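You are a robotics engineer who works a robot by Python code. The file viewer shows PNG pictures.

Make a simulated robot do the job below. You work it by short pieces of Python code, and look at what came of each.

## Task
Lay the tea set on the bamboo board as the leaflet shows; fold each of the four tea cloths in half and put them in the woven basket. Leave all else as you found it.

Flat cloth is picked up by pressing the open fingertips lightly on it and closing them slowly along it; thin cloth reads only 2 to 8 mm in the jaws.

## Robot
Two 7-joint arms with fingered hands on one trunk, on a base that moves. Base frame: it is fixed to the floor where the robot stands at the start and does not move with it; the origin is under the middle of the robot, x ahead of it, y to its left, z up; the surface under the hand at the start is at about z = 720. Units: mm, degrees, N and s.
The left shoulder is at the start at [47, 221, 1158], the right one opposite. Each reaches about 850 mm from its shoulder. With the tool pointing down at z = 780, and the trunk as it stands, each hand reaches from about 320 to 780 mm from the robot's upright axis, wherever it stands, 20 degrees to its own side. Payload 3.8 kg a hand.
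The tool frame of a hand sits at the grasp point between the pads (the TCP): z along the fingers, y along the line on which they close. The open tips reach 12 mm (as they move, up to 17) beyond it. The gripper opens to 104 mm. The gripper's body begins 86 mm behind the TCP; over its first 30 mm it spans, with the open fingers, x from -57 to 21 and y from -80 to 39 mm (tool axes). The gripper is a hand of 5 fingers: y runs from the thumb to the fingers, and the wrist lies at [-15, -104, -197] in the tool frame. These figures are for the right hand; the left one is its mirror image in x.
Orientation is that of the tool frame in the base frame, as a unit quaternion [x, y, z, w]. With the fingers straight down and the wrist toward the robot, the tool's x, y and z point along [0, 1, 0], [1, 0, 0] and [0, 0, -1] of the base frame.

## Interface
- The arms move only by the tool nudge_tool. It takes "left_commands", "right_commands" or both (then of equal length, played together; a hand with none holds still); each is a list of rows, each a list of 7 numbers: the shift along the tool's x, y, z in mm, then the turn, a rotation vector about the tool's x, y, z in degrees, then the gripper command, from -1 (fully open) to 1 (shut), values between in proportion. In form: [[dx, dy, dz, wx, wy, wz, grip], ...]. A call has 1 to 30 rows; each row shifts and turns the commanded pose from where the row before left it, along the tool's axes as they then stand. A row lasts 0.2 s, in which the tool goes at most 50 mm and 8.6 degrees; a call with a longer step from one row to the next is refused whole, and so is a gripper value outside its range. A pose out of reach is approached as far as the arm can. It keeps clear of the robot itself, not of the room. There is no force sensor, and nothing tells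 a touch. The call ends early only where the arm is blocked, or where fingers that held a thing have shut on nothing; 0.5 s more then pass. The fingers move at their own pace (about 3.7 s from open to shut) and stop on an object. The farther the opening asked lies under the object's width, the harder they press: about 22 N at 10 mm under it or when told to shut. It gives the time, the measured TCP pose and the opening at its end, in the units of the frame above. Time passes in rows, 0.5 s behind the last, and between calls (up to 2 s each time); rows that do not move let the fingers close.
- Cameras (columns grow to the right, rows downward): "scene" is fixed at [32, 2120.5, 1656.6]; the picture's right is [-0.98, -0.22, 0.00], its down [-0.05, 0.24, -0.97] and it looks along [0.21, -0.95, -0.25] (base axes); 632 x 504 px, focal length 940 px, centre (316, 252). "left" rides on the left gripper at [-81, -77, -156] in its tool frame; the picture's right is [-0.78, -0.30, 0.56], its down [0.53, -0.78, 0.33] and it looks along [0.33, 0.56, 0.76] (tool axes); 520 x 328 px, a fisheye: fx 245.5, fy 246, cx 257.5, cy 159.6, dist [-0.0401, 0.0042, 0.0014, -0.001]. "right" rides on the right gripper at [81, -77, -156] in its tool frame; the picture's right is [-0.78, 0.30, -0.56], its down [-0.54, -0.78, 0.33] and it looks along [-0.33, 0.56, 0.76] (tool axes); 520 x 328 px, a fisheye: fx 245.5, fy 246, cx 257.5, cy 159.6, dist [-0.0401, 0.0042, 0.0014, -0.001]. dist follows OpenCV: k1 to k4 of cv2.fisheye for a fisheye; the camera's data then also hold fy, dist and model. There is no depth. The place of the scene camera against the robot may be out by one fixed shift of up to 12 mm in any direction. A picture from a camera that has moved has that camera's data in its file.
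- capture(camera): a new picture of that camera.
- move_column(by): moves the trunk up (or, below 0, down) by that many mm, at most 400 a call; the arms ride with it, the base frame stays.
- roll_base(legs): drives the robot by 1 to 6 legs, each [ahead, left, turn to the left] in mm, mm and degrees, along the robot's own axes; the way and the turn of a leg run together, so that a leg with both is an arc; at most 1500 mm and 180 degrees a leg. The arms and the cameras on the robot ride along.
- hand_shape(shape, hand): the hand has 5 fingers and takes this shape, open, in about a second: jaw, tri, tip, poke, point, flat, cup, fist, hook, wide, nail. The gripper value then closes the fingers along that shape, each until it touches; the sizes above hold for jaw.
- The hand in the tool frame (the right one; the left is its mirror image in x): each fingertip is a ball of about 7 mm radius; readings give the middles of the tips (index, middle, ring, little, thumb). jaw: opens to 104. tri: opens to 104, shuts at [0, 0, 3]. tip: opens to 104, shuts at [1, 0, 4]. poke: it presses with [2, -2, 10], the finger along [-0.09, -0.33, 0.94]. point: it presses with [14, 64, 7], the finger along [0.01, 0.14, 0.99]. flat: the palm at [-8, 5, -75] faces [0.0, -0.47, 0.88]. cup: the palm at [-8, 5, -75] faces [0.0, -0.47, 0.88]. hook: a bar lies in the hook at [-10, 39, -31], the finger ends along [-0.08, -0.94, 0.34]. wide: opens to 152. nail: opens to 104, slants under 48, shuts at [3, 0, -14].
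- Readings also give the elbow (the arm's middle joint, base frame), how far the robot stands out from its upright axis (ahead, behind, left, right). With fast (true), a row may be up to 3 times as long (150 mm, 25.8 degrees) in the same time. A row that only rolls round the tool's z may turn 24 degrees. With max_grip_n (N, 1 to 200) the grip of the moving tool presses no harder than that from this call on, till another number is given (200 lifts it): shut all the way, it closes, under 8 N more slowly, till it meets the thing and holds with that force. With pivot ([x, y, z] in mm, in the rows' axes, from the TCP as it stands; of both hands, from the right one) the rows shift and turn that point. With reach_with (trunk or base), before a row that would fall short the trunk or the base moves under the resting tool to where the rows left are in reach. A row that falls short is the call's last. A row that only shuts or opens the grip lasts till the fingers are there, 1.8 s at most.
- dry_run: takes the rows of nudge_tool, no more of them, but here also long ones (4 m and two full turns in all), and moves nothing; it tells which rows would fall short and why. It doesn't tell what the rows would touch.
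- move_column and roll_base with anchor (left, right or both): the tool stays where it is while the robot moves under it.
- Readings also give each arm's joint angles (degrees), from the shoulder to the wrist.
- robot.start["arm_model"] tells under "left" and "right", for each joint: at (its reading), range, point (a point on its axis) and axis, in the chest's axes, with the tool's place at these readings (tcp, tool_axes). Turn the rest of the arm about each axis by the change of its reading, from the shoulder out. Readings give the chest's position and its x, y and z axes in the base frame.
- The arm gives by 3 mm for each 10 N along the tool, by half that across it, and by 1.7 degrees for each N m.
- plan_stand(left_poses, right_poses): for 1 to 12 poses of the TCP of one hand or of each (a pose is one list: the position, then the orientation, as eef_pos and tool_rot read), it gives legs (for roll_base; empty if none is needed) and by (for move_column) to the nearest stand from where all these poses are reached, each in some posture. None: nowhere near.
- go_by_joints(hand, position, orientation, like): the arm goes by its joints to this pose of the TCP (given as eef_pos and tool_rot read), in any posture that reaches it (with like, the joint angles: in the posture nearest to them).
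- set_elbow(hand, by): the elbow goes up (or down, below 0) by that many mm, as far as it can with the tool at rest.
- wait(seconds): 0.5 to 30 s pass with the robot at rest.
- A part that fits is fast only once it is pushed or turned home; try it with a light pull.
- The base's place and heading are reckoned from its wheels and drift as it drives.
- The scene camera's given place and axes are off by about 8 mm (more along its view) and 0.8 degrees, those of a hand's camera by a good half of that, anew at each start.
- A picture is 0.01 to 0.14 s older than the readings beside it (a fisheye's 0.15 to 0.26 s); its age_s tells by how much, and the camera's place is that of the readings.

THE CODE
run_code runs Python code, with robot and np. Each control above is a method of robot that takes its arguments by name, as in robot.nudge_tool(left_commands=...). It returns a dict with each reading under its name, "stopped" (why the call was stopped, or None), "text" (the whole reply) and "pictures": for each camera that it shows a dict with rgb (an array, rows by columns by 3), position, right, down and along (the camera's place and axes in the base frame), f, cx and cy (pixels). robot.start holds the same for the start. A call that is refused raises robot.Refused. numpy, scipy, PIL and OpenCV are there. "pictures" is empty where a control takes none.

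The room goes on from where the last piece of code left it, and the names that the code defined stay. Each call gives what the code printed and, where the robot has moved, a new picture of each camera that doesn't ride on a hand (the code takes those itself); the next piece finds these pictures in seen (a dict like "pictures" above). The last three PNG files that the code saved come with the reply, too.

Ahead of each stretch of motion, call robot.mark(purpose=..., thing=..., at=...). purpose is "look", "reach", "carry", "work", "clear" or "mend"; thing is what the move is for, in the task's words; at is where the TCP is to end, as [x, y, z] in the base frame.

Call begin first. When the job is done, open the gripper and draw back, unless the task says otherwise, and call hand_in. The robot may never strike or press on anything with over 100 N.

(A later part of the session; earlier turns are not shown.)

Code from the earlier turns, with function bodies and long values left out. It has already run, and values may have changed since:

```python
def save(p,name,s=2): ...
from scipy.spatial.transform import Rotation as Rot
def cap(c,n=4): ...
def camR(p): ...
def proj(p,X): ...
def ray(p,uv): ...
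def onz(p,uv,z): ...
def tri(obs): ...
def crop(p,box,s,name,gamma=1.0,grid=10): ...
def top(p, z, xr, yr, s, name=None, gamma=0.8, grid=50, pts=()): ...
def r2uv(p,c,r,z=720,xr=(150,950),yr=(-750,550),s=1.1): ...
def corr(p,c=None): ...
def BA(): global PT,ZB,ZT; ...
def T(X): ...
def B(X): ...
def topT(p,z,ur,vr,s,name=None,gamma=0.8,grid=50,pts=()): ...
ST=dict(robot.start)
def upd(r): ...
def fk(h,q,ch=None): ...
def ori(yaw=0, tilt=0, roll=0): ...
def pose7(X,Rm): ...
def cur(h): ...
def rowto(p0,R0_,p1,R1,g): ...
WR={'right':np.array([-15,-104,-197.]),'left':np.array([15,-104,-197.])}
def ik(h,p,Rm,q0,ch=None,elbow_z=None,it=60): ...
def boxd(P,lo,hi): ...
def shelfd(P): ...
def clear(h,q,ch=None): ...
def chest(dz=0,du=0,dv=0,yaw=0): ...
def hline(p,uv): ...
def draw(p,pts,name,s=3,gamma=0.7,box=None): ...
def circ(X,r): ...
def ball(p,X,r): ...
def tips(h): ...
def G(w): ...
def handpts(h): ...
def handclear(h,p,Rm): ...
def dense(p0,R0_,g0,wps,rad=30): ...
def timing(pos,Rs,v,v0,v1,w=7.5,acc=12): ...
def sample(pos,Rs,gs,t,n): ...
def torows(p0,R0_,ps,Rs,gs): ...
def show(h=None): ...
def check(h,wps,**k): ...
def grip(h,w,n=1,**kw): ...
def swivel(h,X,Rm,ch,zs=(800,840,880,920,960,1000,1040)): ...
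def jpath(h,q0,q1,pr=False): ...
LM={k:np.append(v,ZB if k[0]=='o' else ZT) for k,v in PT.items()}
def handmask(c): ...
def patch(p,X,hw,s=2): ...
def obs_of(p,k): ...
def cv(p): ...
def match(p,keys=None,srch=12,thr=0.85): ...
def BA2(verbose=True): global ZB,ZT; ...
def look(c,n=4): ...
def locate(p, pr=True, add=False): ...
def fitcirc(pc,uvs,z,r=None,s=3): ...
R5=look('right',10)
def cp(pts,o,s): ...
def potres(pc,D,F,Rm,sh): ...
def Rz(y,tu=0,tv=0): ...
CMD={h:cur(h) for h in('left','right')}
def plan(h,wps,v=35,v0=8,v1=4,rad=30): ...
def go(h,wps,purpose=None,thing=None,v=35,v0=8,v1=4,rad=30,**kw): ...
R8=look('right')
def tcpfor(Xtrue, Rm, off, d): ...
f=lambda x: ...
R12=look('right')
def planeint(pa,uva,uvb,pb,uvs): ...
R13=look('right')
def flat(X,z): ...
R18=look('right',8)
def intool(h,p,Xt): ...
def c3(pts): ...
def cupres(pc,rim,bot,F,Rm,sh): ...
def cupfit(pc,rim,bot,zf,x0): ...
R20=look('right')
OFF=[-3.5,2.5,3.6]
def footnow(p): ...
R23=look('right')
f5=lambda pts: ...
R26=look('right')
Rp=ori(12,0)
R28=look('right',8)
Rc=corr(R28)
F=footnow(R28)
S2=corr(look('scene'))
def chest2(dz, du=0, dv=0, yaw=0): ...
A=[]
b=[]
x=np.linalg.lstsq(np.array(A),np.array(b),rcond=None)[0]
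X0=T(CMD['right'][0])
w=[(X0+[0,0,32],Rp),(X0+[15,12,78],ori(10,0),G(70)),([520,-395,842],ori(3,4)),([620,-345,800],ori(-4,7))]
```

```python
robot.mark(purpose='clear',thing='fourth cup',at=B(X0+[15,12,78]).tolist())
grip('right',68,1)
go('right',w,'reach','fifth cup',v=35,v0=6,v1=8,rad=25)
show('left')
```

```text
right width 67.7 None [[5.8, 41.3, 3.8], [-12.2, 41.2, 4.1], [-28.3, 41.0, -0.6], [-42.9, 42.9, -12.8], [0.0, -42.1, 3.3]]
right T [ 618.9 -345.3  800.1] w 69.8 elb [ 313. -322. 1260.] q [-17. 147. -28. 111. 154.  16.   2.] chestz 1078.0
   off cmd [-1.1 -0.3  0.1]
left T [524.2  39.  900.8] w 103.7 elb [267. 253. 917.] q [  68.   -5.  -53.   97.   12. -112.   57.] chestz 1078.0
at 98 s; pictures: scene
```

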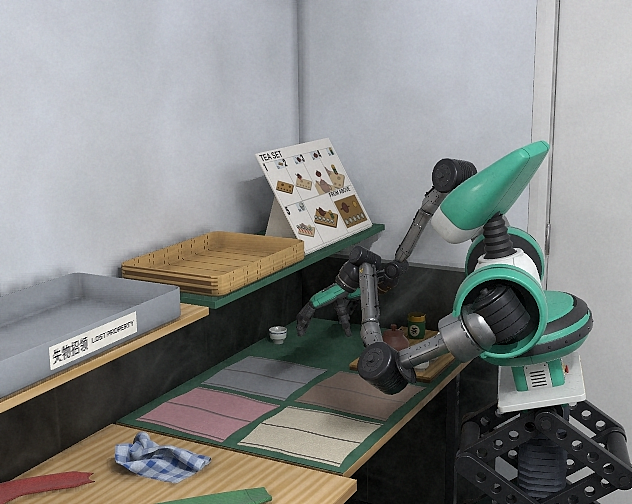

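```python
p,Rm=cur('right'); q=np.array(ST['right_joint angles']); q0=q.copy()
for z in range(1240,900,-40):
    q,e,pts=ik('right',p,Rm,q,elbow_z=z,it=100); print(z,T(pts[3]).round(),q.round(),round(e))
for X in ([620,-345,800],[660,-330,795],[690,-320,790]):
  for ez in (1000,950):
    q1,e,pts=ik('right',B(X),ori(-6,8,-3),[10,50,10,100,60,-60,0],elbow_z=ez,it=100); print(X,ez,q1.round(),round(e),jpath('right',q0,q1))
q1,e,pts=ik('right',B([660,-330,795]),ori(-6,8,-3),[10,50,10,100,60,-60,0],elbow_z=970,it=100); jpath('right',q0,q1,True)
```

```text
1240 [ 300. -350. 1252.] [-13. 141. -26. 111. 162.  14. -20.] 31
1200 [ 268. -403. 1223.] [ -4. 128. -23. 114. 162.  19. -70.] 207
1160 [ 221. -456. 1166.] [ 18. 112. -30. 124. 162.  37. -96.] 344
1120 [ 195. -475. 1123.] [  47.  105.  -51.  129.  162.   47. -106.] 393
1080 [ 176. -483. 1081.] [  88.  103.  -86.  132.  162.   55. -114.] 423
1040 [ 162. -484. 1040.] [ 122.  106. -115.  134.  162.   62. -121.] 441
1000 [ 153. -477.  998.] [ 143.  112. -131.  135.  162.   68. -128.] 448
960 [ 150. -464.  957.] [ 157.  118. -140.  135.  162.   74. -135.] 446
920 [ 151. -443.  917.] [ 167.  126. -145.  134.  162.   79. -143.] 438
[620, -345, 800] 1000 [-22.  74.  29. 112.  43. -55.  45.] 0 [  90.   166.   742.5 -472.7]
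[620, -345, 800] 950 [ -9.  64.  23. 112.  39. -61.  36.] 0 [  90.   166.   751.8 -469.8]
[660, -330, 795] 1000 [ 11.  77.  -3. 104.  42. -54.  47.] 0 [  73.   166.   767.8 -467.5]
[660, -330, 795] 950 [ 11.  66.   4. 104.  38. -61.  37.] 0 [  73.   166.   767.5 -467.7]
[690, -320, 790] 1000 [ 37.  76. -29.  98.  43. -53.  47.] 0 [  59.   129.   771.9 -468.7]
[690, -320, 790] 950 [ 25.  65. -10.  98.  38. -60.  37.] 0 [  59.   154.   774.8 -467.6]
[ 619. -345.  800.] (np.float64(90.0), np.float64(166.0)) W [ 491. -351.  983.] E [ 314. -322. 1260.]
[ 604. -316.  785.] (np.float64(99.0), np.float64(168.0)) W [ 492. -350.  976.] E [ 302. -355. 1245.]
[ 592. -293.  776.] (np.float64(105.0), np.float64(171.0)) W [ 495. -347.  970.] E [ 290. -385. 1225.]
[ 584. -276.  770.] (np.float64(108.0), np.float64(176.0)) W [ 499. -343.  966.] E [ 278. -411. 1201.]
[ 581. -266.  768.] (np.float64(107.0), np.float64(180.0)) W [ 503. -338.  964.] E [ 266. -432. 1174.]
[ 585. -263.  767.] (np.float64(103.0), np.float64(185.0)) W [ 507. -334.  964.] E [ 256. -449. 1143.]
[ 595. -266.  768.] (np.float64(98.0), np.float64(188.0)) W [ 512. -330.  966.] E [ 246. -460. 1110.]
[ 610. -275.  772.] (np.float64(93.0), np.float64(191.0)) W [ 517. -327.  968.] E [ 239. -467. 1076.]
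[ 628. -289.  778.] (np.float64(87.0), np.float64(193.0)) W [ 521. -325.  971.] E [ 233. -467. 1040.]
[ 645. -307.  786.] (np.float64(79.0), np.float64(194.0)) W [ 526. -323.  974.] E [ 229. -463. 1005.]
[ 660. -330.  795.] (np.float64(73.0), np.float64(195.0)) W [ 529. -322.  976.] E [ 227. -453.  970.]
at 98 s; pictures: none, as the robot has not moved
```

```python
robot.mark(purpose='reach',thing='fifth cup',at=B([700,-320,797]).tolist())
r=upd(robot.roll_base(legs=[[55,0,0]])); print(r['stopped'],ST['robot x, y, heading']); show()
CMD={h:cur(h) for h in('left','right')}
q0=np.array(ST['right_joint angles'])
Xg=[700,-320,797]; Rg_=ori(-6,8,-3)
q1,e,pts=ik('right',B(Xg),Rg_,[10,50,10,100,60,-60,0],elbow_z=940,it=100); print(q1.round(),e); jpath('right',q0,q1,True)
```

```text
None [57.9, -1.4, 0.0]
left T [577.   54.3 901.3] w 103.7 elb [320. 268. 917.] q [  68.   -5.  -53.   97.   12. -112.   57.] chestz 1078.0
right T [ 672.2 -330.4  800.8] w 69.8 elb [ 367. -308. 1260.] q [-16. 147. -28. 111. 154.  16.   2.] chestz 1078.0
[  5.  63.  11. 107.  38. -62.  35.] 7.829928396958671e-05
[ 672. -330.  801.] (np.float64(60.0), np.float64(181.0)) W [ 544. -336.  984.] E [ 366. -308. 1260.]
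[ 654. -293.  780.] (np.float64(69.0), np.float64(187.0)) W [ 545. -330.  972.] E [ 356. -343. 1242.]
[ 639. -262.  769.] (np.float64(73.0), np.float64(195.0)) W [ 547. -323.  964.] E [ 345. -374. 1219.]
[ 629. -239.  764.] (np.float64(74.0), np.float64(204.0)) W [ 551. -315.  959.] E [ 333. -400. 1192.]
[ 626. -226.  763.] (np.float64(72.0), np.float64(211.0)) W [ 555. -308.  958.] E [ 321. -422. 1161.]
[ 631. -222.  765.] (np.float64(68.0), np.float64(217.0)) W [ 559. -303.  960.] E [ 309. -438. 1127.]
[ 643. -226.  769.] (np.float64(63.0), np.float64(220.0)) W [ 563. -300.  964.] E [ 298. -449. 1090.]
[ 659. -238.  775.] (np.float64(57.0), np.float64(220.0)) W [ 566. -299.  969.] E [ 287. -453. 1053.]
[ 676. -258.  782.] (np.float64(52.0), np.float64(217.0)) W [ 568. -301.  973.] E [ 278. -452. 1014.]
[ 691. -286.  790.] (np.float64(49.0), np.float64(212.0)) W [ 569. -305.  977.] E [ 270. -444.  977.]
[ 700. -320.  797.] (np.float64(48.0), np.float64(205.0)) W [ 569. -312.  978.] E [ 264. -430.  940.]
at 100 s; pictures: scene
```

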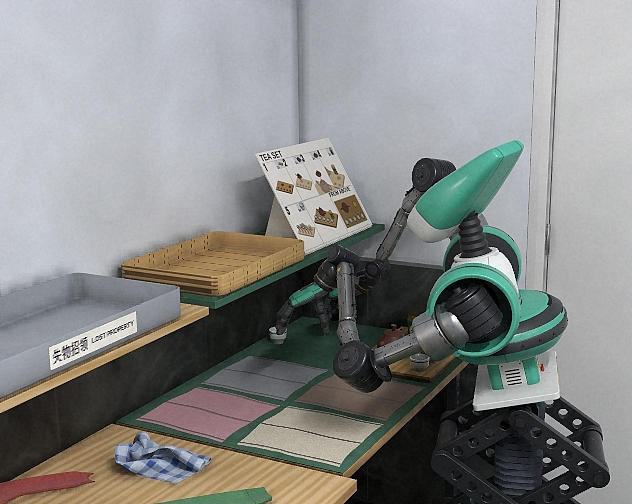

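```python
def gj(h,X,Rm,q1):
    p7=pose7(X,Rm)
    r=upd(robot.go_by_joints(hand=h,position=p7[:3],orientation=p7[3:],like=[float(a) for a in q1])); print(r['stopped']); show(h); CMD[h]=(B(X),Rm)
gj('right',Xg,Rg_,q1)
R29=look('right'); R29['sd']=(4,0.5); Rc=locate(R29)
draw(Rc,[circ(LM['#E'],27.7)],'a.png',3)
```

```text
None
right T [ 699.9 -320.6  797.2] w 69.8 elb [ 264. -428.  935.] q [  5.  62.  12. 107.  38. -63.  34.] chestz 1078.0
right 2 marks; d [0.1 0.4 0.4] [0.03, -0.02, 0.02] rms 0.02
at 103 s; pictures: scene, a.png
```

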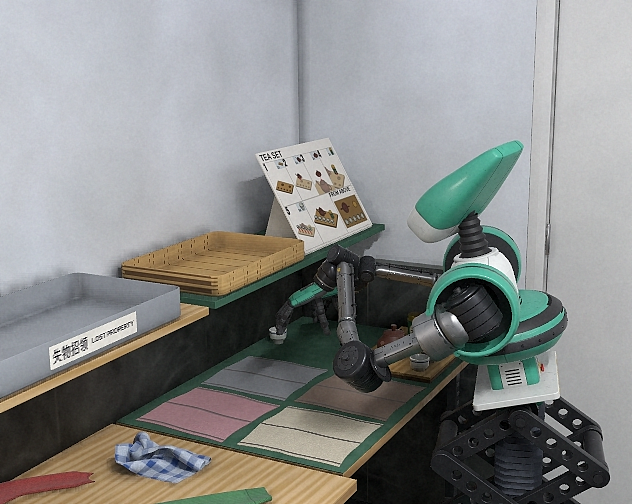

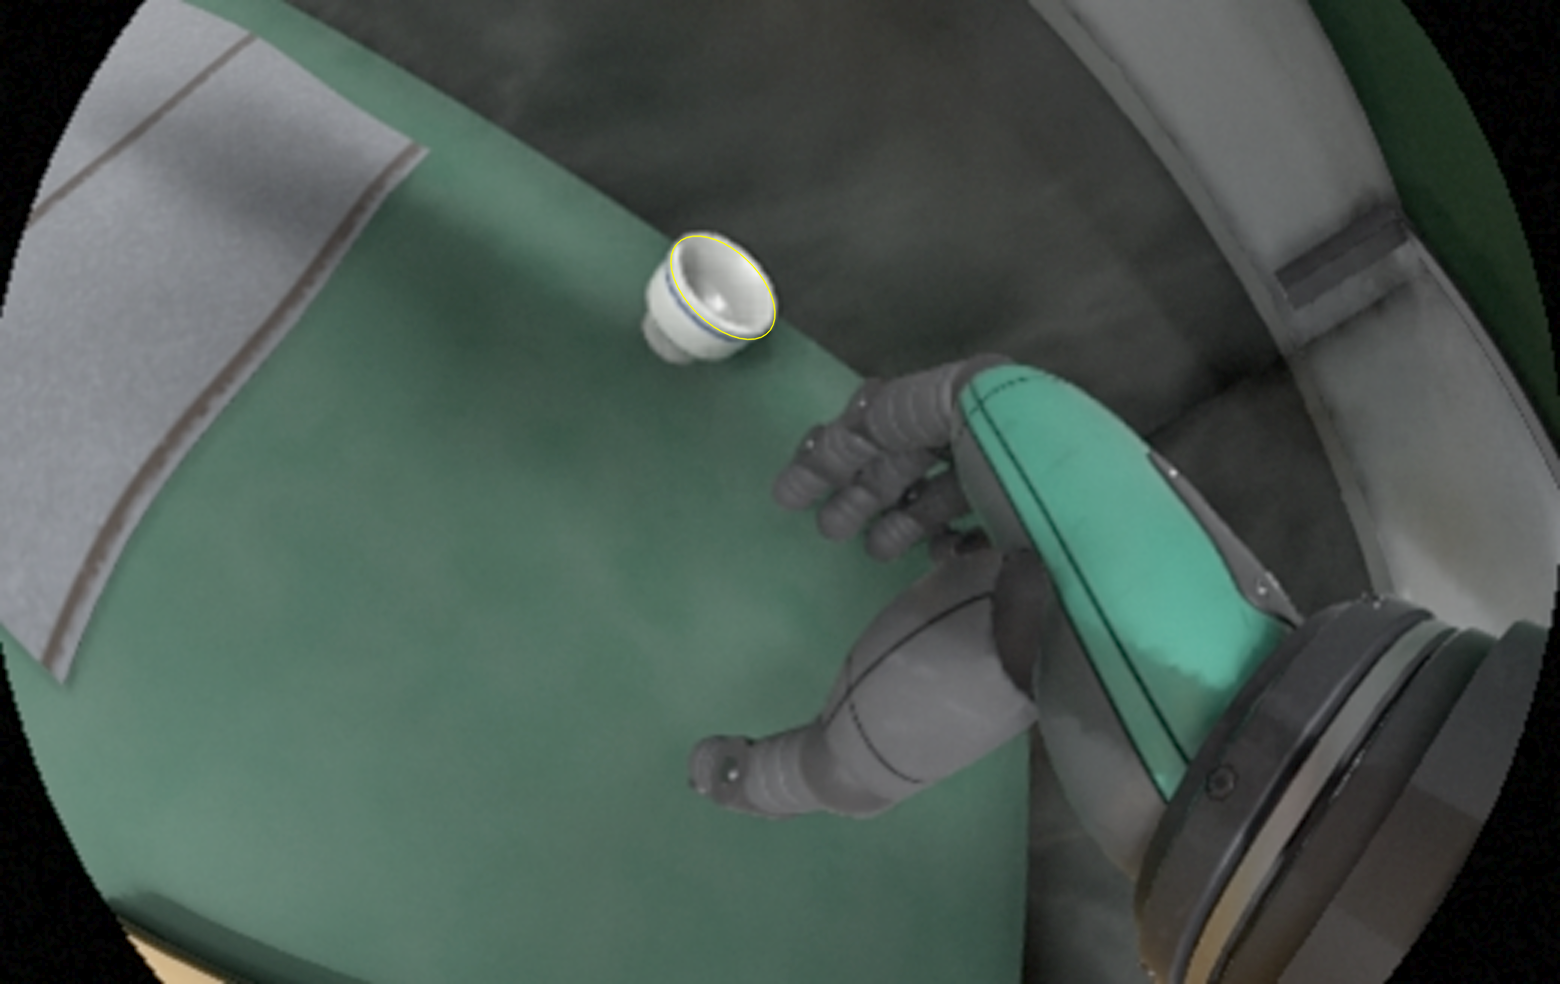

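```python
Re=ori(-10,8,-6)
XE=tcpfor(flat(LM['#E'],747),Re,OFF,B([-1,2,0.5])); print(XE)
w=[([790,-303,783],Re),(XE+[0,0,27],Re)]
check('right',w)
go('right',w,'reach','fifth cup',v=28,v0=6,rad=25)
R30=look('right'); Rc=corr(R30)
draw(Rc,[circ(LM['#E'],27.7)]+[ball(Rc,x,7) for x in tips('right')],'a.png',3)
```

```text
[ 861.3 -293.8  749.3]
8 rows; shelf/wall clear [ 36. 207.]
every row is in reach
right T [ 861.7 -293.   776.7] w 69.8 elb [ 408. -307.  927.] q [ 58.  41. -22.  61.  22. -59.  23.] chestz 1078.0
   off cmd [0.4 0.7 0.4]
at 106 s; pictures: scene, a.png
```

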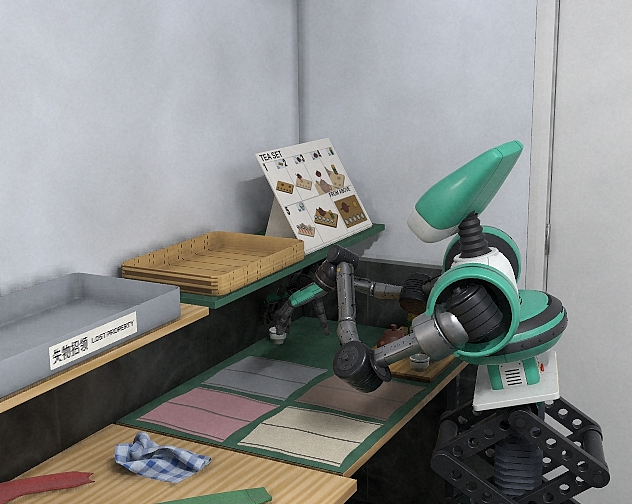

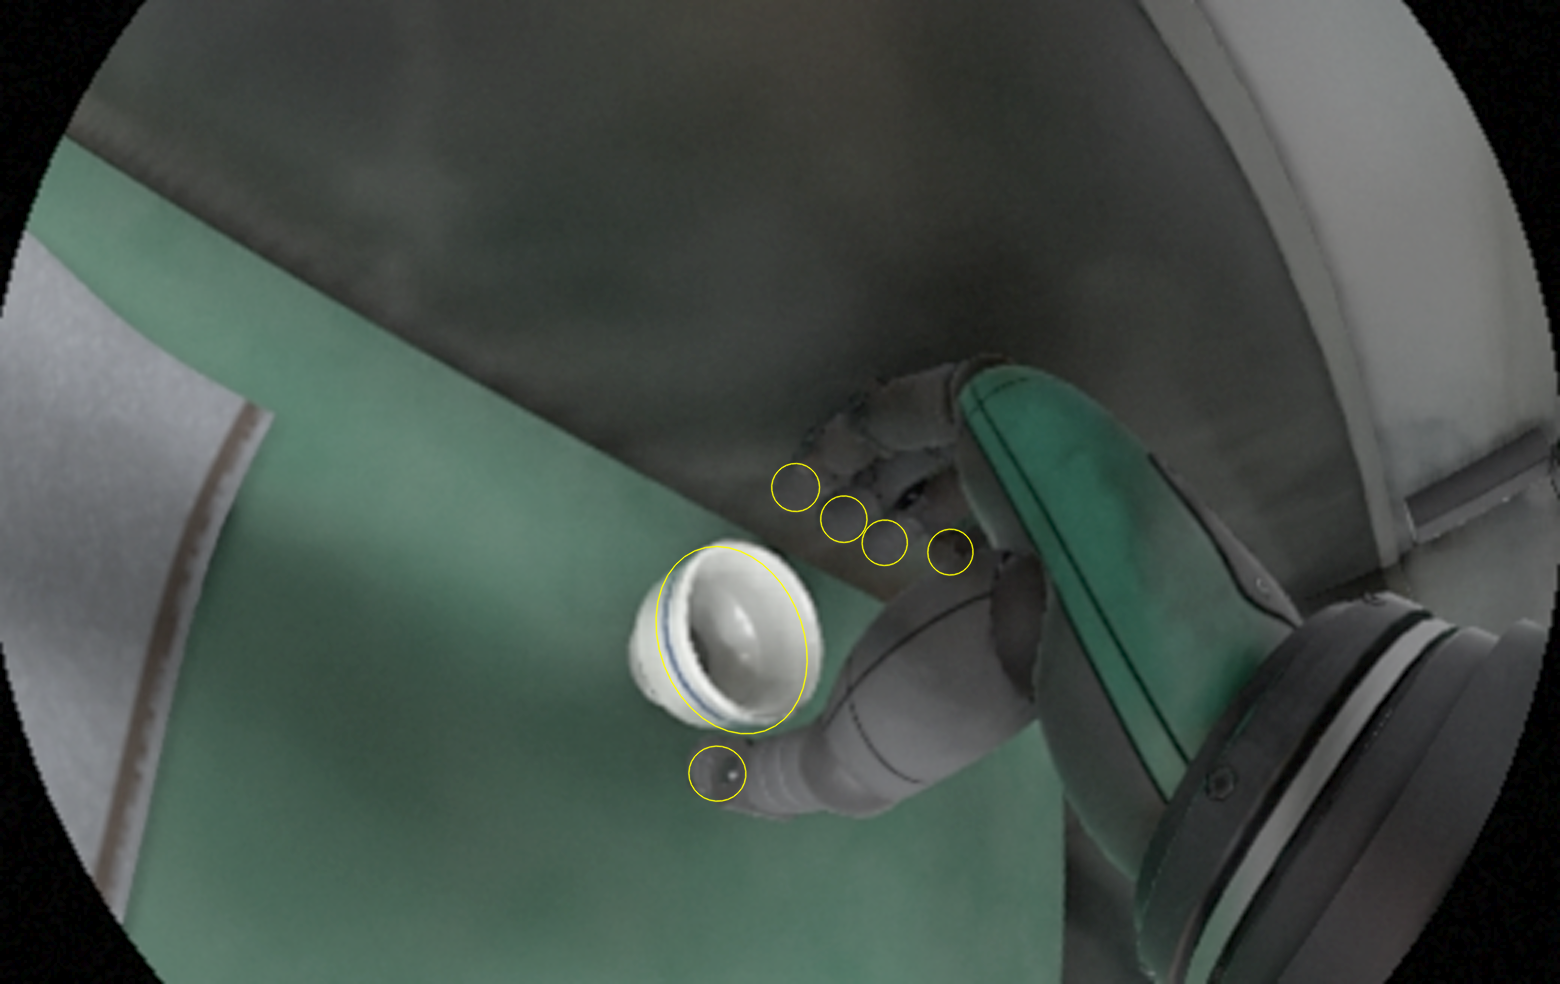

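```python
pts=[(733,540),(690,562),(668,620),(685,680),(755,727),(805,705),(822,650),(795,575)]
for z in (757,760,763): print(z,fitcirc(Rc,pts,z))
print(T(tri([(Rc,c3([(745,633)])[0]),(corr(R29),c3([(724,285)])[0]),(corr(R26),c3([(653,153)])[0])])[0]))
```

```text
757 (array([ 865.9, -301. ,   28.7]), np.float64(1.1))
760 (array([ 864.3, -298.7,   28.1]), np.float64(1.1))
763 (array([ 862.6, -296.3,   27.6]), np.float64(1.0))
[ 865.2 -298.2  755.2]
at 106 s; pictures: none, as the robot has not moved
```

```python
XE=tcpfor(B([864.8,-299.5,747]),Re,OFF,np.zeros(3))+[-0.4,-0.5,-0.3]; print(XE)
go('right',[(XE+[0,0,18],Re),(XE,Re)],'reach','fifth cup',v=12,v1=3,rad=5)
grip('right',42,2,max_grip_n=9); zg=ST['right_eef_pos'][2]
Rg=look('right'); crop(Rg,(190,130,330,280),6,'b.png',0.7)
Rp=ori(-10,8,-6); Xh=tcpfor(B([372,-510.5,747+ZB-ZT+9]),Rp,OFF,B([-1,-1,0.3])); print(Xh)
w=[(XE+[-8,0,24],Re),([720,-340,785],Re),([600,-390,825],Re),([490,-420,858],Rp),(Xh+[8,12,72],Rp),(Xh+[0,0,25],Rp),(Xh,Rp)]
check('right',w)
```

```text
[ 862.1 -295.7  749.5]
right T [ 862.2 -295.7  749.4] w 69.8 elb [ 406. -302.  920.] q [ 57.  40. -22.  58.  22. -55.  23.] chestz 1077.9
   off cmd [ 0.1  0.  -0.1]
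right width 43.6 None [[6.4, 28.8, 4.9], [-10.9, 28.1, 3.6], [-27.5, 22.0, 0.0], [-43.0, 24.3, -12.6], [0.0, -31.8, 2.8]]
[ 370.7 -505.2  773.2]
21 rows; shelf/wall clear [43. 17.]
every row is in reach
at 108 s; pictures: scene, b.png
```

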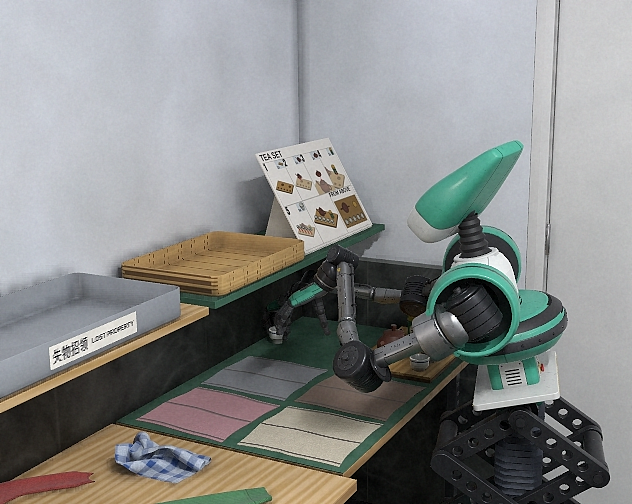

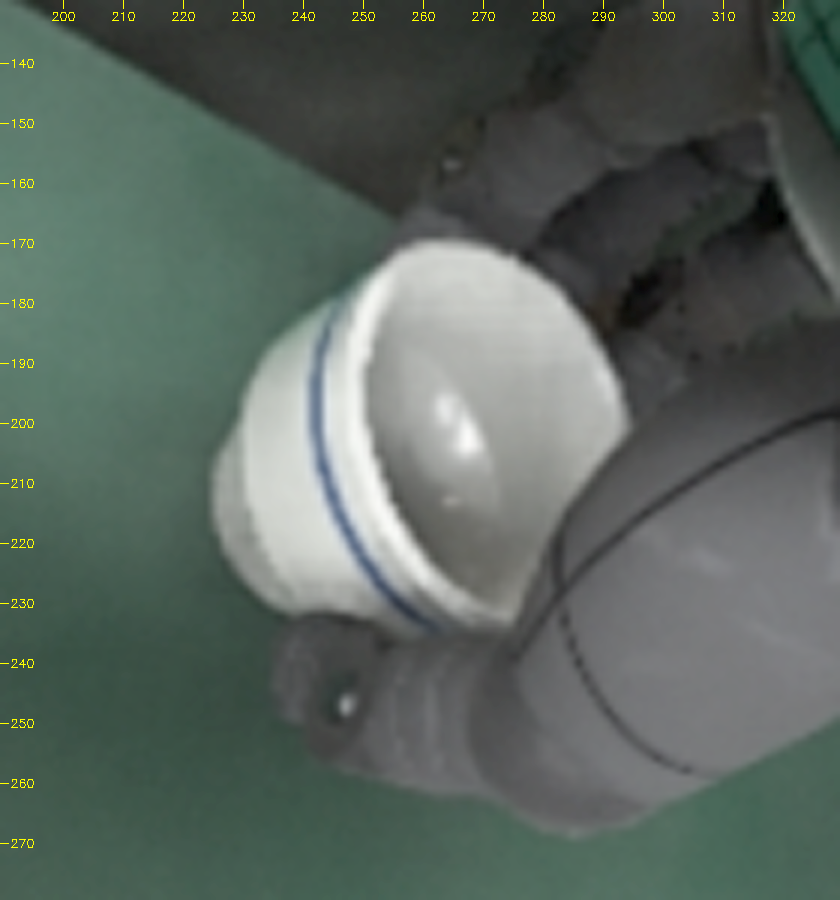

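```python
go('right',w[:2],'carry','fifth cup',v=30,v0=4,v1=15,rad=20)
robot.mark(purpose='carry',thing='fifth cup',at=B(Xh).tolist())
go('right',w[2:],v=35,v0=15,rad=25)
R31=look('right',8); Rc=corr(R31); print(ST['right_fingertips'])
draw(Rc,[circ(B([372,-510.5,ZB]),18.2),circ(B([372,-439.6,ZB+35]),27.8)]+[circ(LM[k]+[0,0,35],27.8) for k in('o2','o3')],'a.png',5,box=(90,30,380,328))
crop(R31,(190,130,330,280),7,'b.png',0.7)
```

```text
right T [ 719.7 -340.   785. ] w 43.6 elb [ 282. -425.  944.] q [ 13.  64.   2. 101.  34. -62.  38.] chestz 1078.8
   off cmd [-0.3  0.   0. ]
right T [ 370.9 -505.7  773. ] w 42.8 elb [ -14. -285.  882.] q [-38.   4.  76. 128.  66. -62. -27.] chestz 1078.6
   off cmd [ 0.1 -0.4 -0.2]
[[6.4, 28.8, 4.9], [-10.6, 28.4, 4.1], [-28.2, 21.0, 0.0], [-43.2, 22.8, -11.4], [-0.4, -32.9, 3.1]]
at 114 s; pictures: scene, a.png, b.png
```

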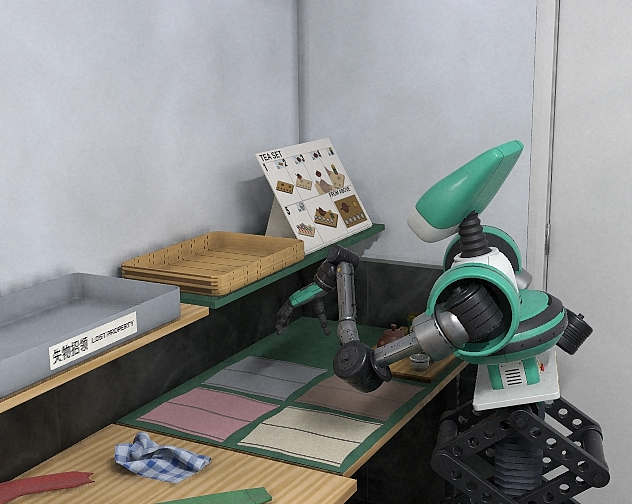

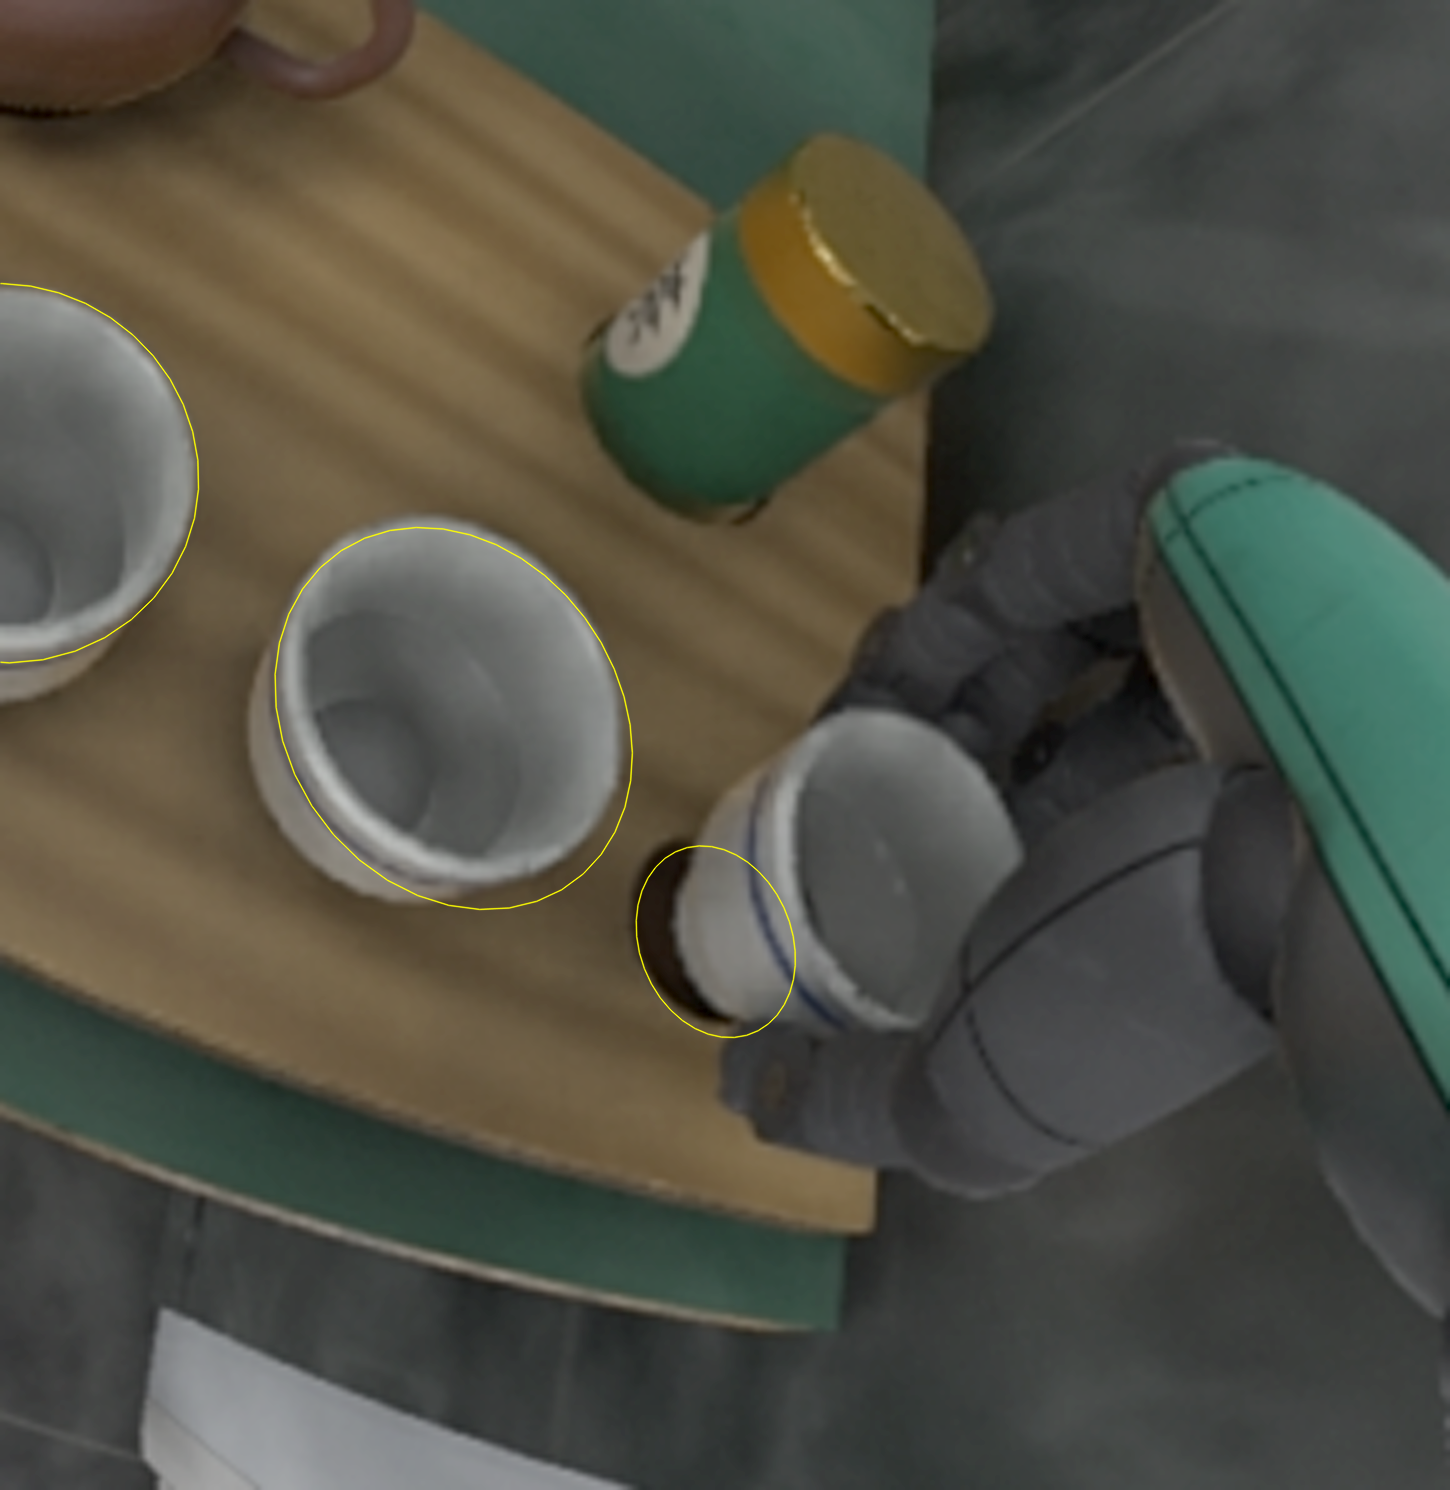

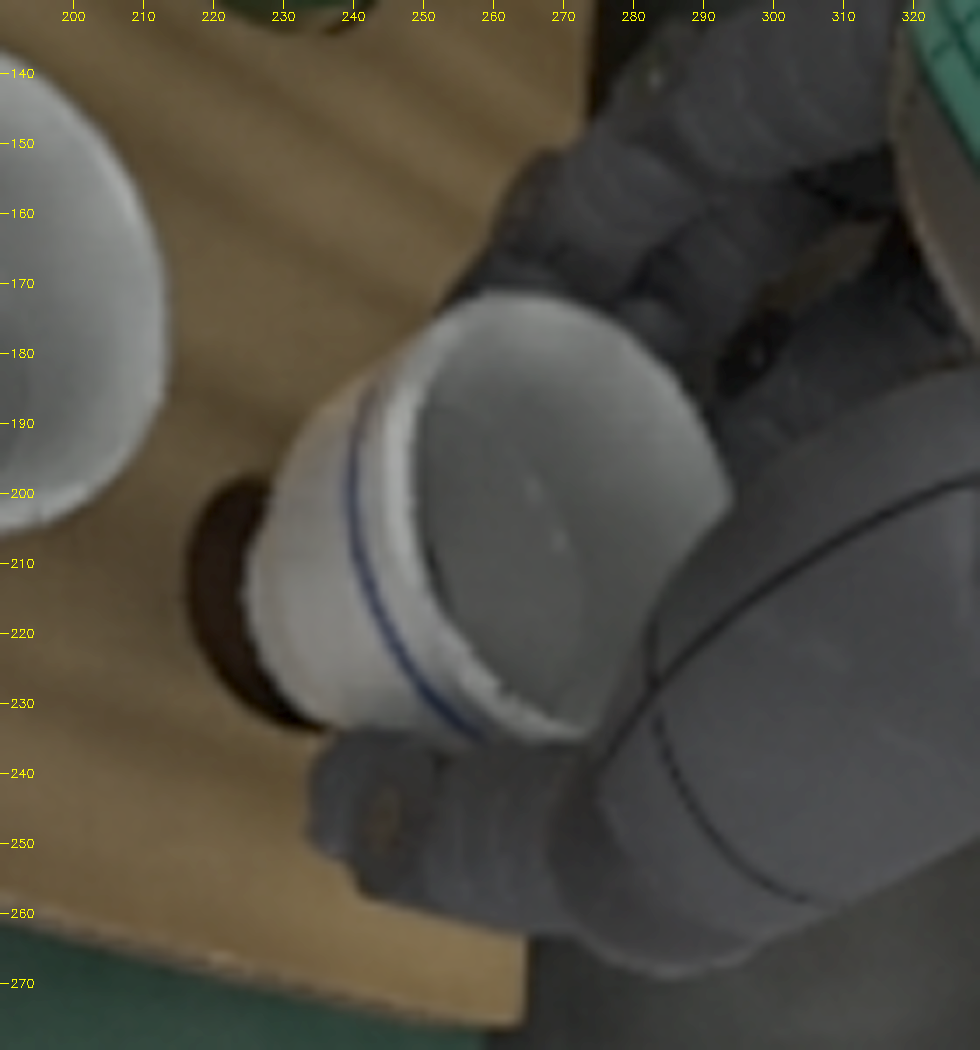

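```python
f7=lambda pts:[tuple(v) for v in cp(pts,(190,130),7)]
r5=fitcirc(Rc,f7([(250,476),(208,505),(185,570),(193,640),(230,695),(280,725),(320,733)]),ZB,18.2,s=1)
ft=fitcirc(Rc,f7([(255,540),(244,590),(250,645),(280,695),(325,725)]),742,15.5,s=1)
rr=fitcirc(Rc,f7([(510,291),(450,308),(400,365),(385,450),(400,560),(450,660),(530,730),(590,315),(670,380),(733,490)]),781,s=1)
print(r5,ft,rr)
dl=r5[0][:2]-(0.65*ft[0][:2]+0.35*rr[0][:2]); print(dl)
if np.linalg.norm(dl)<6:
    X0=T(CMD['right'][0])+[dl[0],dl[1],0]
    go('right',[(X0+[0,0,-5],Rp),(X0+[0,0,-13.8],Rp)],'carry','fifth cup',v=4,v0=3,v1=2,rad=2)
    print(zg+ZB-4-ZT)
    R32=look('right',4); crop(R32,(190,130,330,280),6,'b.png',0.6)
```

```text
(array([ 373.9, -509.3,   25. ]), np.float64(0.5)) (array([ 370.1, -510. ,   25. ]), np.float64(0.2)) (array([ 373.1, -513.2,   28.1]), np.float64(1.2))
[2.7 1.8]
right T [ 374.2 -503.7  759.4] w 42.8 elb [ -13. -281.  878.] q [-37.   4.  74. 127.  65. -61. -28.] chestz 1078.6
   off cmd [ 0.7 -0.3 -0. ]
760.4090058164571
at 115 s; pictures: scene, b.png
```

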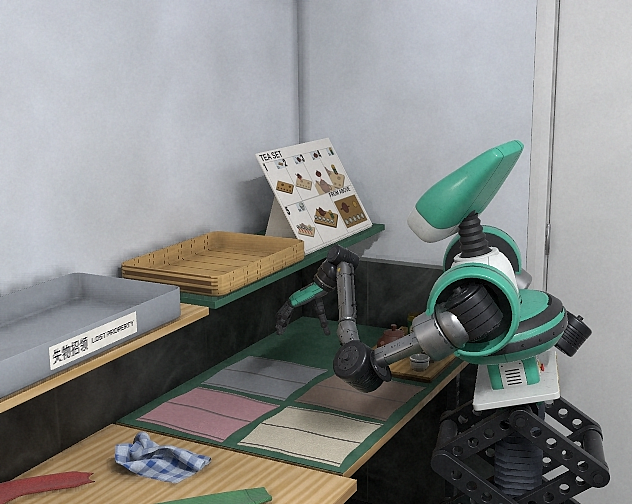

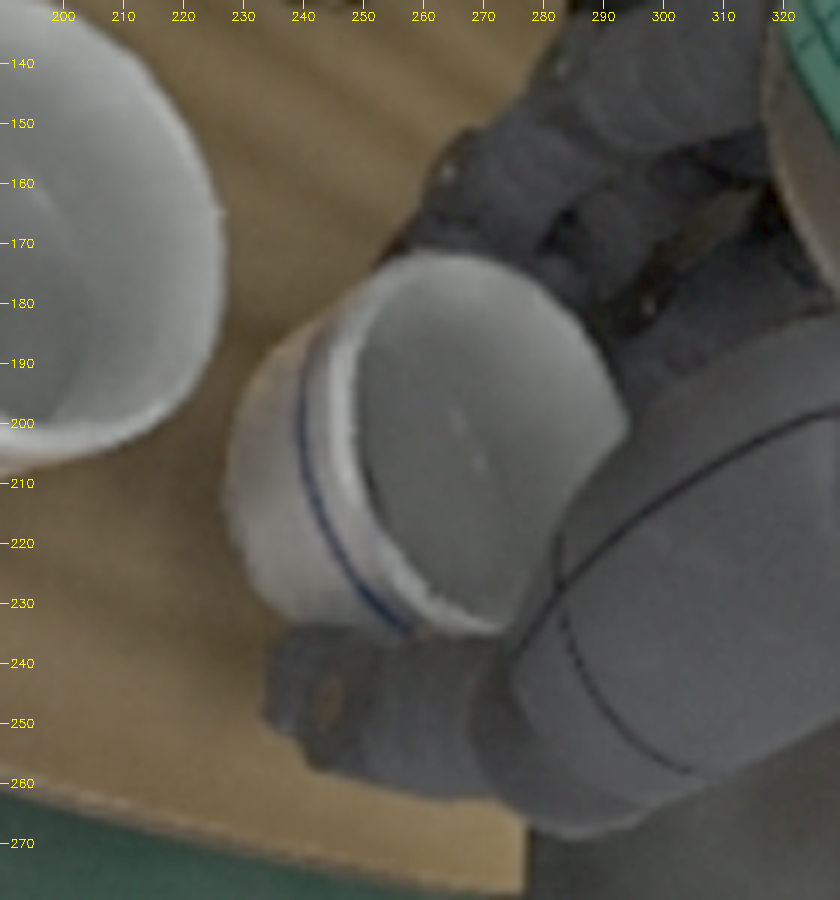

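```python
X0=T(CMD['right'][0])
robot.mark(purpose='clear',thing='fifth cup',at=B([440,-400,875]).tolist())
grip('right',68,1)
w=[(X0+[0,0,32],Rp),(X0+[12,20,85],ori(-6,6,-4)),([440,-400,875],ori(0,3),G(50))]
check('right',w)
go('right',w,v=35,v0=6,v1=8,rad=25)
R33=look('right',8); Rc=corr(R33); save(R33,'a.png',3)
c18=cv(R18)
for nm,uv,z in [('leg1',(487,265),0),('leg2',(492,342),0),('basefront',(365,400),120),('basefront',(365,400),200),('baseL',(335,235),150),('baseR',(330,620),120),('wheel',(325,695),40),('wheel2',(355,595),40)]:
    X=onz(c18,c3([uv])[0],z); print(nm,X.round(),T(X).round())
for z in (560,620,680): print('scissor',z,onz(c18,c3([(322,175)])[0],z).round(),onz(c18,c3([(350,5)])[0],z).round())
```

```text
right width 71.3 None [[6.8, 41.3, 4.6], [-10.9, 39.9, 3.4], [-28.1, 40.7, -0.4], [-43.1, 42.6, -11.9], [-0.5, -42.6, 3.7]]
9 rows; shelf/wall clear [165.  19.]
every row is in reach
right T [ 440.  -399.8  875.3] w 50.4 elb [  36. -379.  916.] q [-40.  26.  80. 139.  74. -79.  -1.] chestz 1078.6
   off cmd [0.  0.2 0.3]
leg1 [441. 361.   0.] [331. 464.   0.]
leg2 [445. 220.   0.] [372. 329.   0.]
basefront [243.  62. 120.] [218. 123. 120.]
basefront [237.  23. 200.] [223.  84. 200.]
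baseL [187. 281. 150.] [106. 320. 150.]
baseR [ 190. -195.  120.] [ 235. -139.  120.]
wheel [ 174. -269.   40.] [ 238. -214.   40.]
wheel2 [ 226. -153.   40.] [258. -89.  40.]
scissor 560 [170.   9. 560.] [156. 207. 560.]
scissor 620 [172. -46. 620.] [161. 120. 620.]
scissor 680 [ 174. -101.  680.] [165.  33. 680.]
at 118 s; pictures: scene, a.png
```

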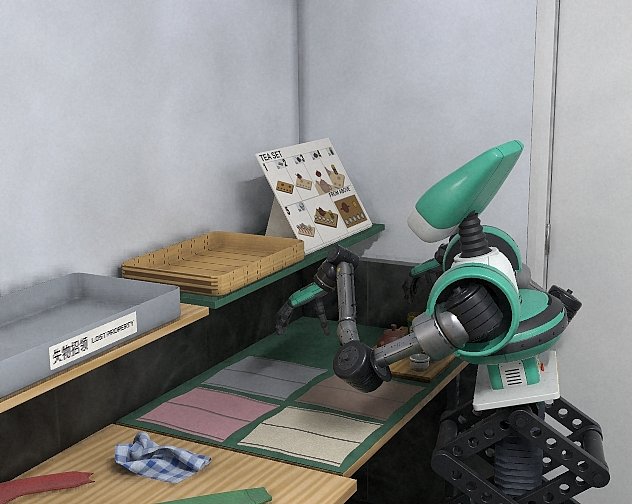

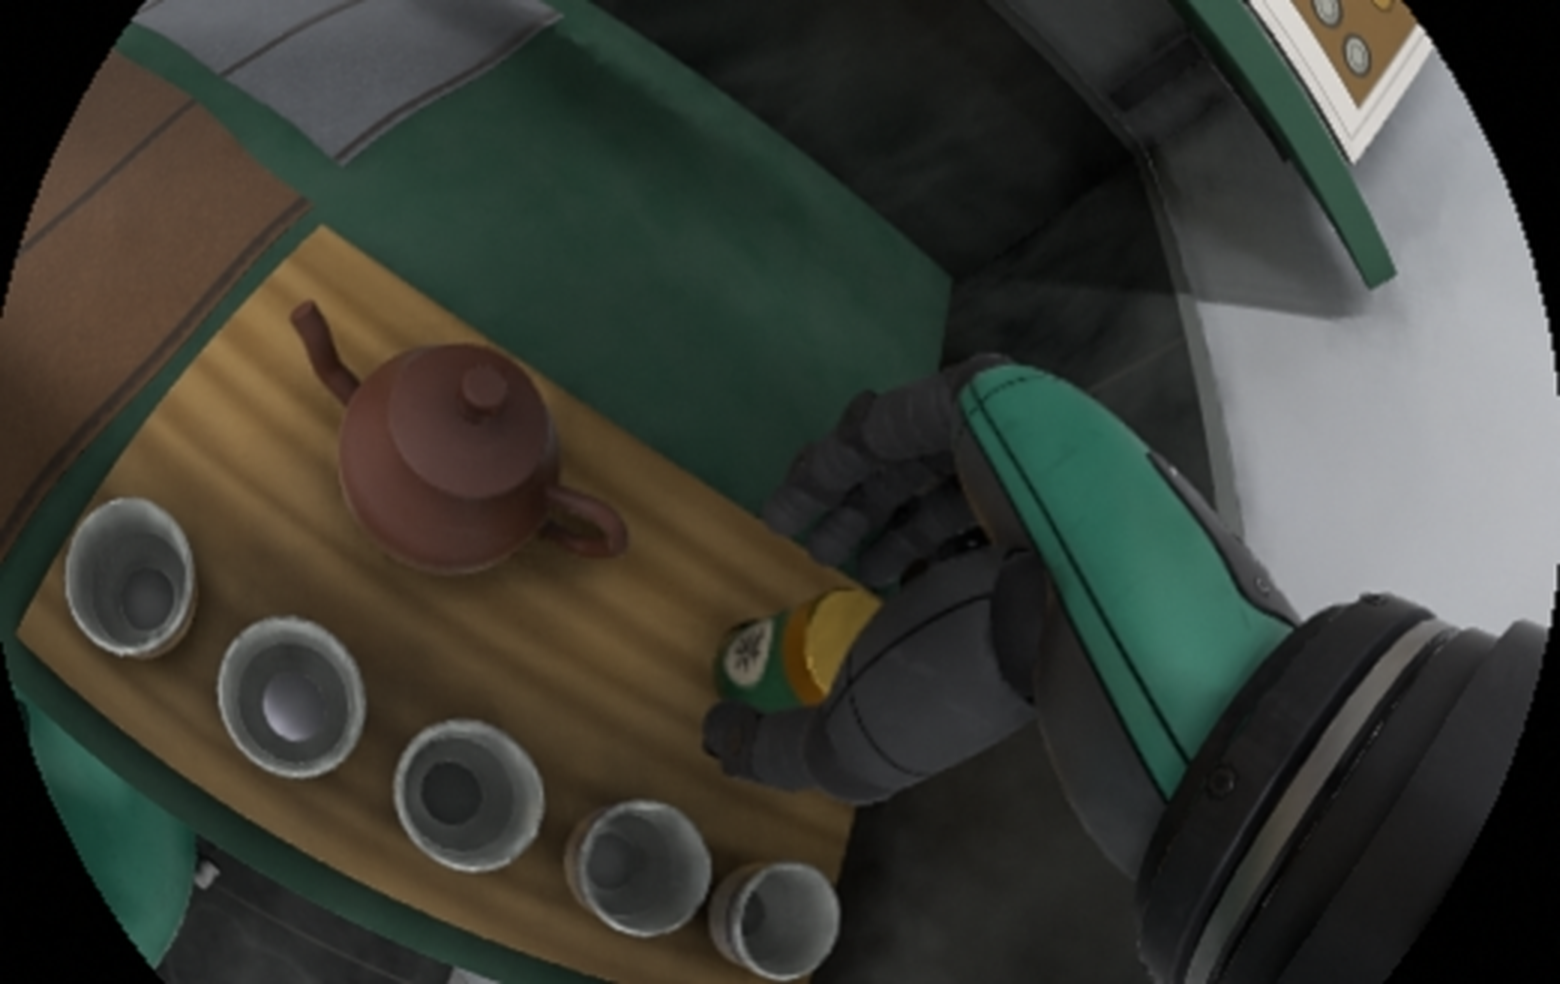

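```python
R33['sd']=(4,0.5); Rc=locate(R33)
topT(Rc,768,(300,600),(-580,-160),3,'a.png',0.7,pts=[T(LM['o1']),T(LM['o2']),T(LM['o3']),[372,-439.6],[372,-511]])
S2=corr(look('scene'))
o,d=hline(S2,(407,225)); print('head tip',[ (o+d*(v-o[1])/d[1]).round() for v in (30,100)])
def reachm(h,X,Rm,ch):
    W=B(X)+Rm@WR[h]; sh=ch[0]+np.array(ch[1]).T@np.array([39.7,221 if h=='left' else -221,0]); return int(np.linalg.norm(W-sh))
keys=[('front',456,729,0),('frontlift',490,860,0),('back',745,729,0),('backlift',745,850,30),('rise',530,1050,30),('rise2',540,1235,35),('Bstart',875,1190,40),('Bend',795,1075,15),('Fstart',665,1220,15),('Fend',765,1075,0)]
for st in [(-80,60),(-40,85),(0,110),(0,90)]:
    ch=chest2(st[0],st[1],112,-15.2); print(st)
    for k,u,z,tl in keys:
        vc=-28 if z<900 else 100
        out=[]
        for h,dv in(('left',100),('right',-100)):
            o=swivel(h,[u,vc+dv,z],ori(0,tl),ch,range(850,1400,60)); out.append((reachm(h,[u,vc+dv,z],ori(0,tl),ch),len(o)))
        print('  ',k,out,end=';')
    print()
```

```text
right 5 marks; d [-1.2 -2.1 -1. ] [-0.04, 0.03, -0.16] rms 0.37
head tip [array([ 308.,   30., 1193.]), array([ 279.,  100., 1209.])]
(-80, 60)
   front [(357, 7), (261, 4)];   frontlift [(351, 6), (253, 0)];   back [(580, 5), (526, 5)];   backlift [(497, 6), (434, 6)];   rise [(257, 0), (247, 0)];   rise2 [(357, 3), (350, 2)];   Bstart [(583, 4), (578, 4)];   Bend [(548, 5), (543, 6)];   Fstart [(505, 3), (500, 3)];   Fend [(575, 4), (571, 4)];
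(-40, 85)
   front [(371, 7), (280, 5)];   frontlift [(348, 9), (248, 0)];   back [(583, 4), (530, 5)];   backlift [(499, 6), (436, 6)];   rise [(234, 0), (223, 0)];   rise2 [(319, 2), (311, 3)];   Bstart [(559, 5), (554, 5)];   Bend [(526, 6), (521, 6)];   Fstart [(470, 4), (465, 4)];   Fend [(551, 5), (546, 5)];
(0, 110)
   front [(390, 7), (305, 5)];   frontlift [(351, 9), (252, 0)];   back [(590, 4), (537, 5)];   backlift [(506, 6), (443, 6)];   rise [(219, 0), (207, 0)];   rise2 [(282, 3), (273, 4)];   Bstart [(537, 6), (533, 6)];   Bend [(507, 7), (502, 7)];   Fstart [(437, 5), (432, 5)];   Fend [(530, 6), (525, 6)];
(0, 90)
   front [(400, 7), (318, 5)];   frontlift [(364, 9), (270, 6)];   back [(607, 3), (556, 4)];   backlift [(521, 5), (461, 6)];   rise [(236, 0), (225, 0)];   rise2 [(296, 4), (287, 4)];   Bstart [(556, 5), (552, 6)];   Bend [(526, 6), (521, 7)];   Fstart [(454, 5), (448, 5)];   Fend [(549, 6), (544, 6)];
at 118 s; pictures: a.png
```

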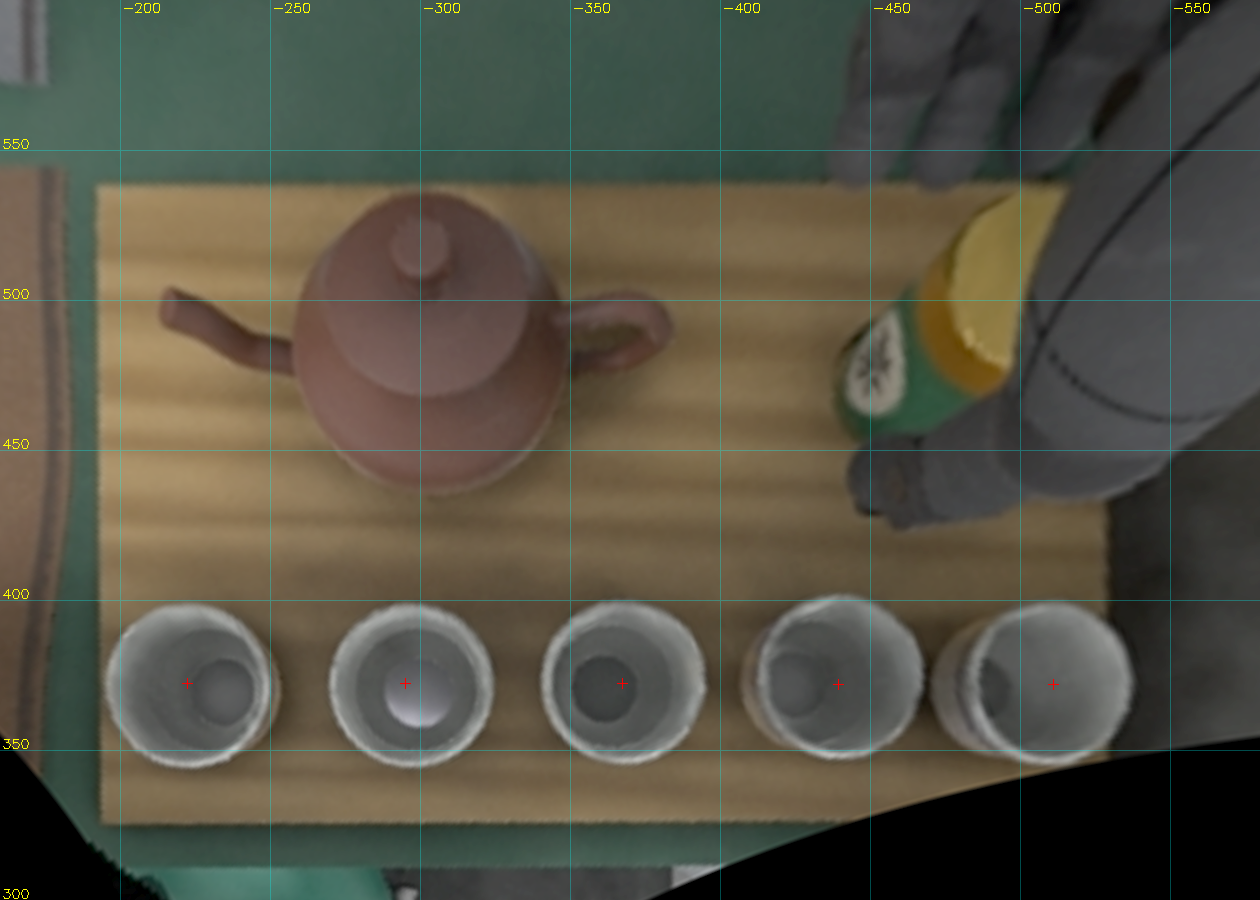

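```python
robot.mark(purpose='reach',thing='brown tea cloth',at=B([456,-128,790]).tolist())
r=upd(robot.roll_base(legs=[[15,96,-15.2]])); print(r['stopped'],ST['robot x, y, heading'],T(ST['chest position']),np.round(ST['chest axes'],3).tolist()); show()
CMD={h:cur(h) for h in('left','right')}
L6=look('left'); L6['sd']=(6,0.7); Lc=locate(L6)
R34=look('right'); R34['sd']=(6,0.7); Rc=locate(R34)
save(L6,'a.png',2); save(R34,'b.png',2)
```

```text
None [84.6, 96.3, -15.1] [  92.9  110.2 1078.8] [[0.938, -0.258, -0.233], [0.266, 0.964, 0.002], [0.224, -0.064, 0.972]]
left T [570.9   9.  900.9] w 103.7 elb [379. 285. 918.] q [  68.   -5.  -53.   97.   12. -112.   57.] chestz 1078.8
right T [ 317.2 -392.1  874.3] w 50.4 elb [ -67. -262.  916.] q [-40.  26.  80. 139.  74. -79.  -2.] chestz 1078.8
left 7 marks; d [1.2 1.7 0.3] [-0.09, -0.12, 0.18] rms 0.16
right 6 marks; d [0.1 3.  0.1] [0.05, 0.05, -0.08] rms 0.17
at 120 s; pictures: scene, a.png, b.png
```

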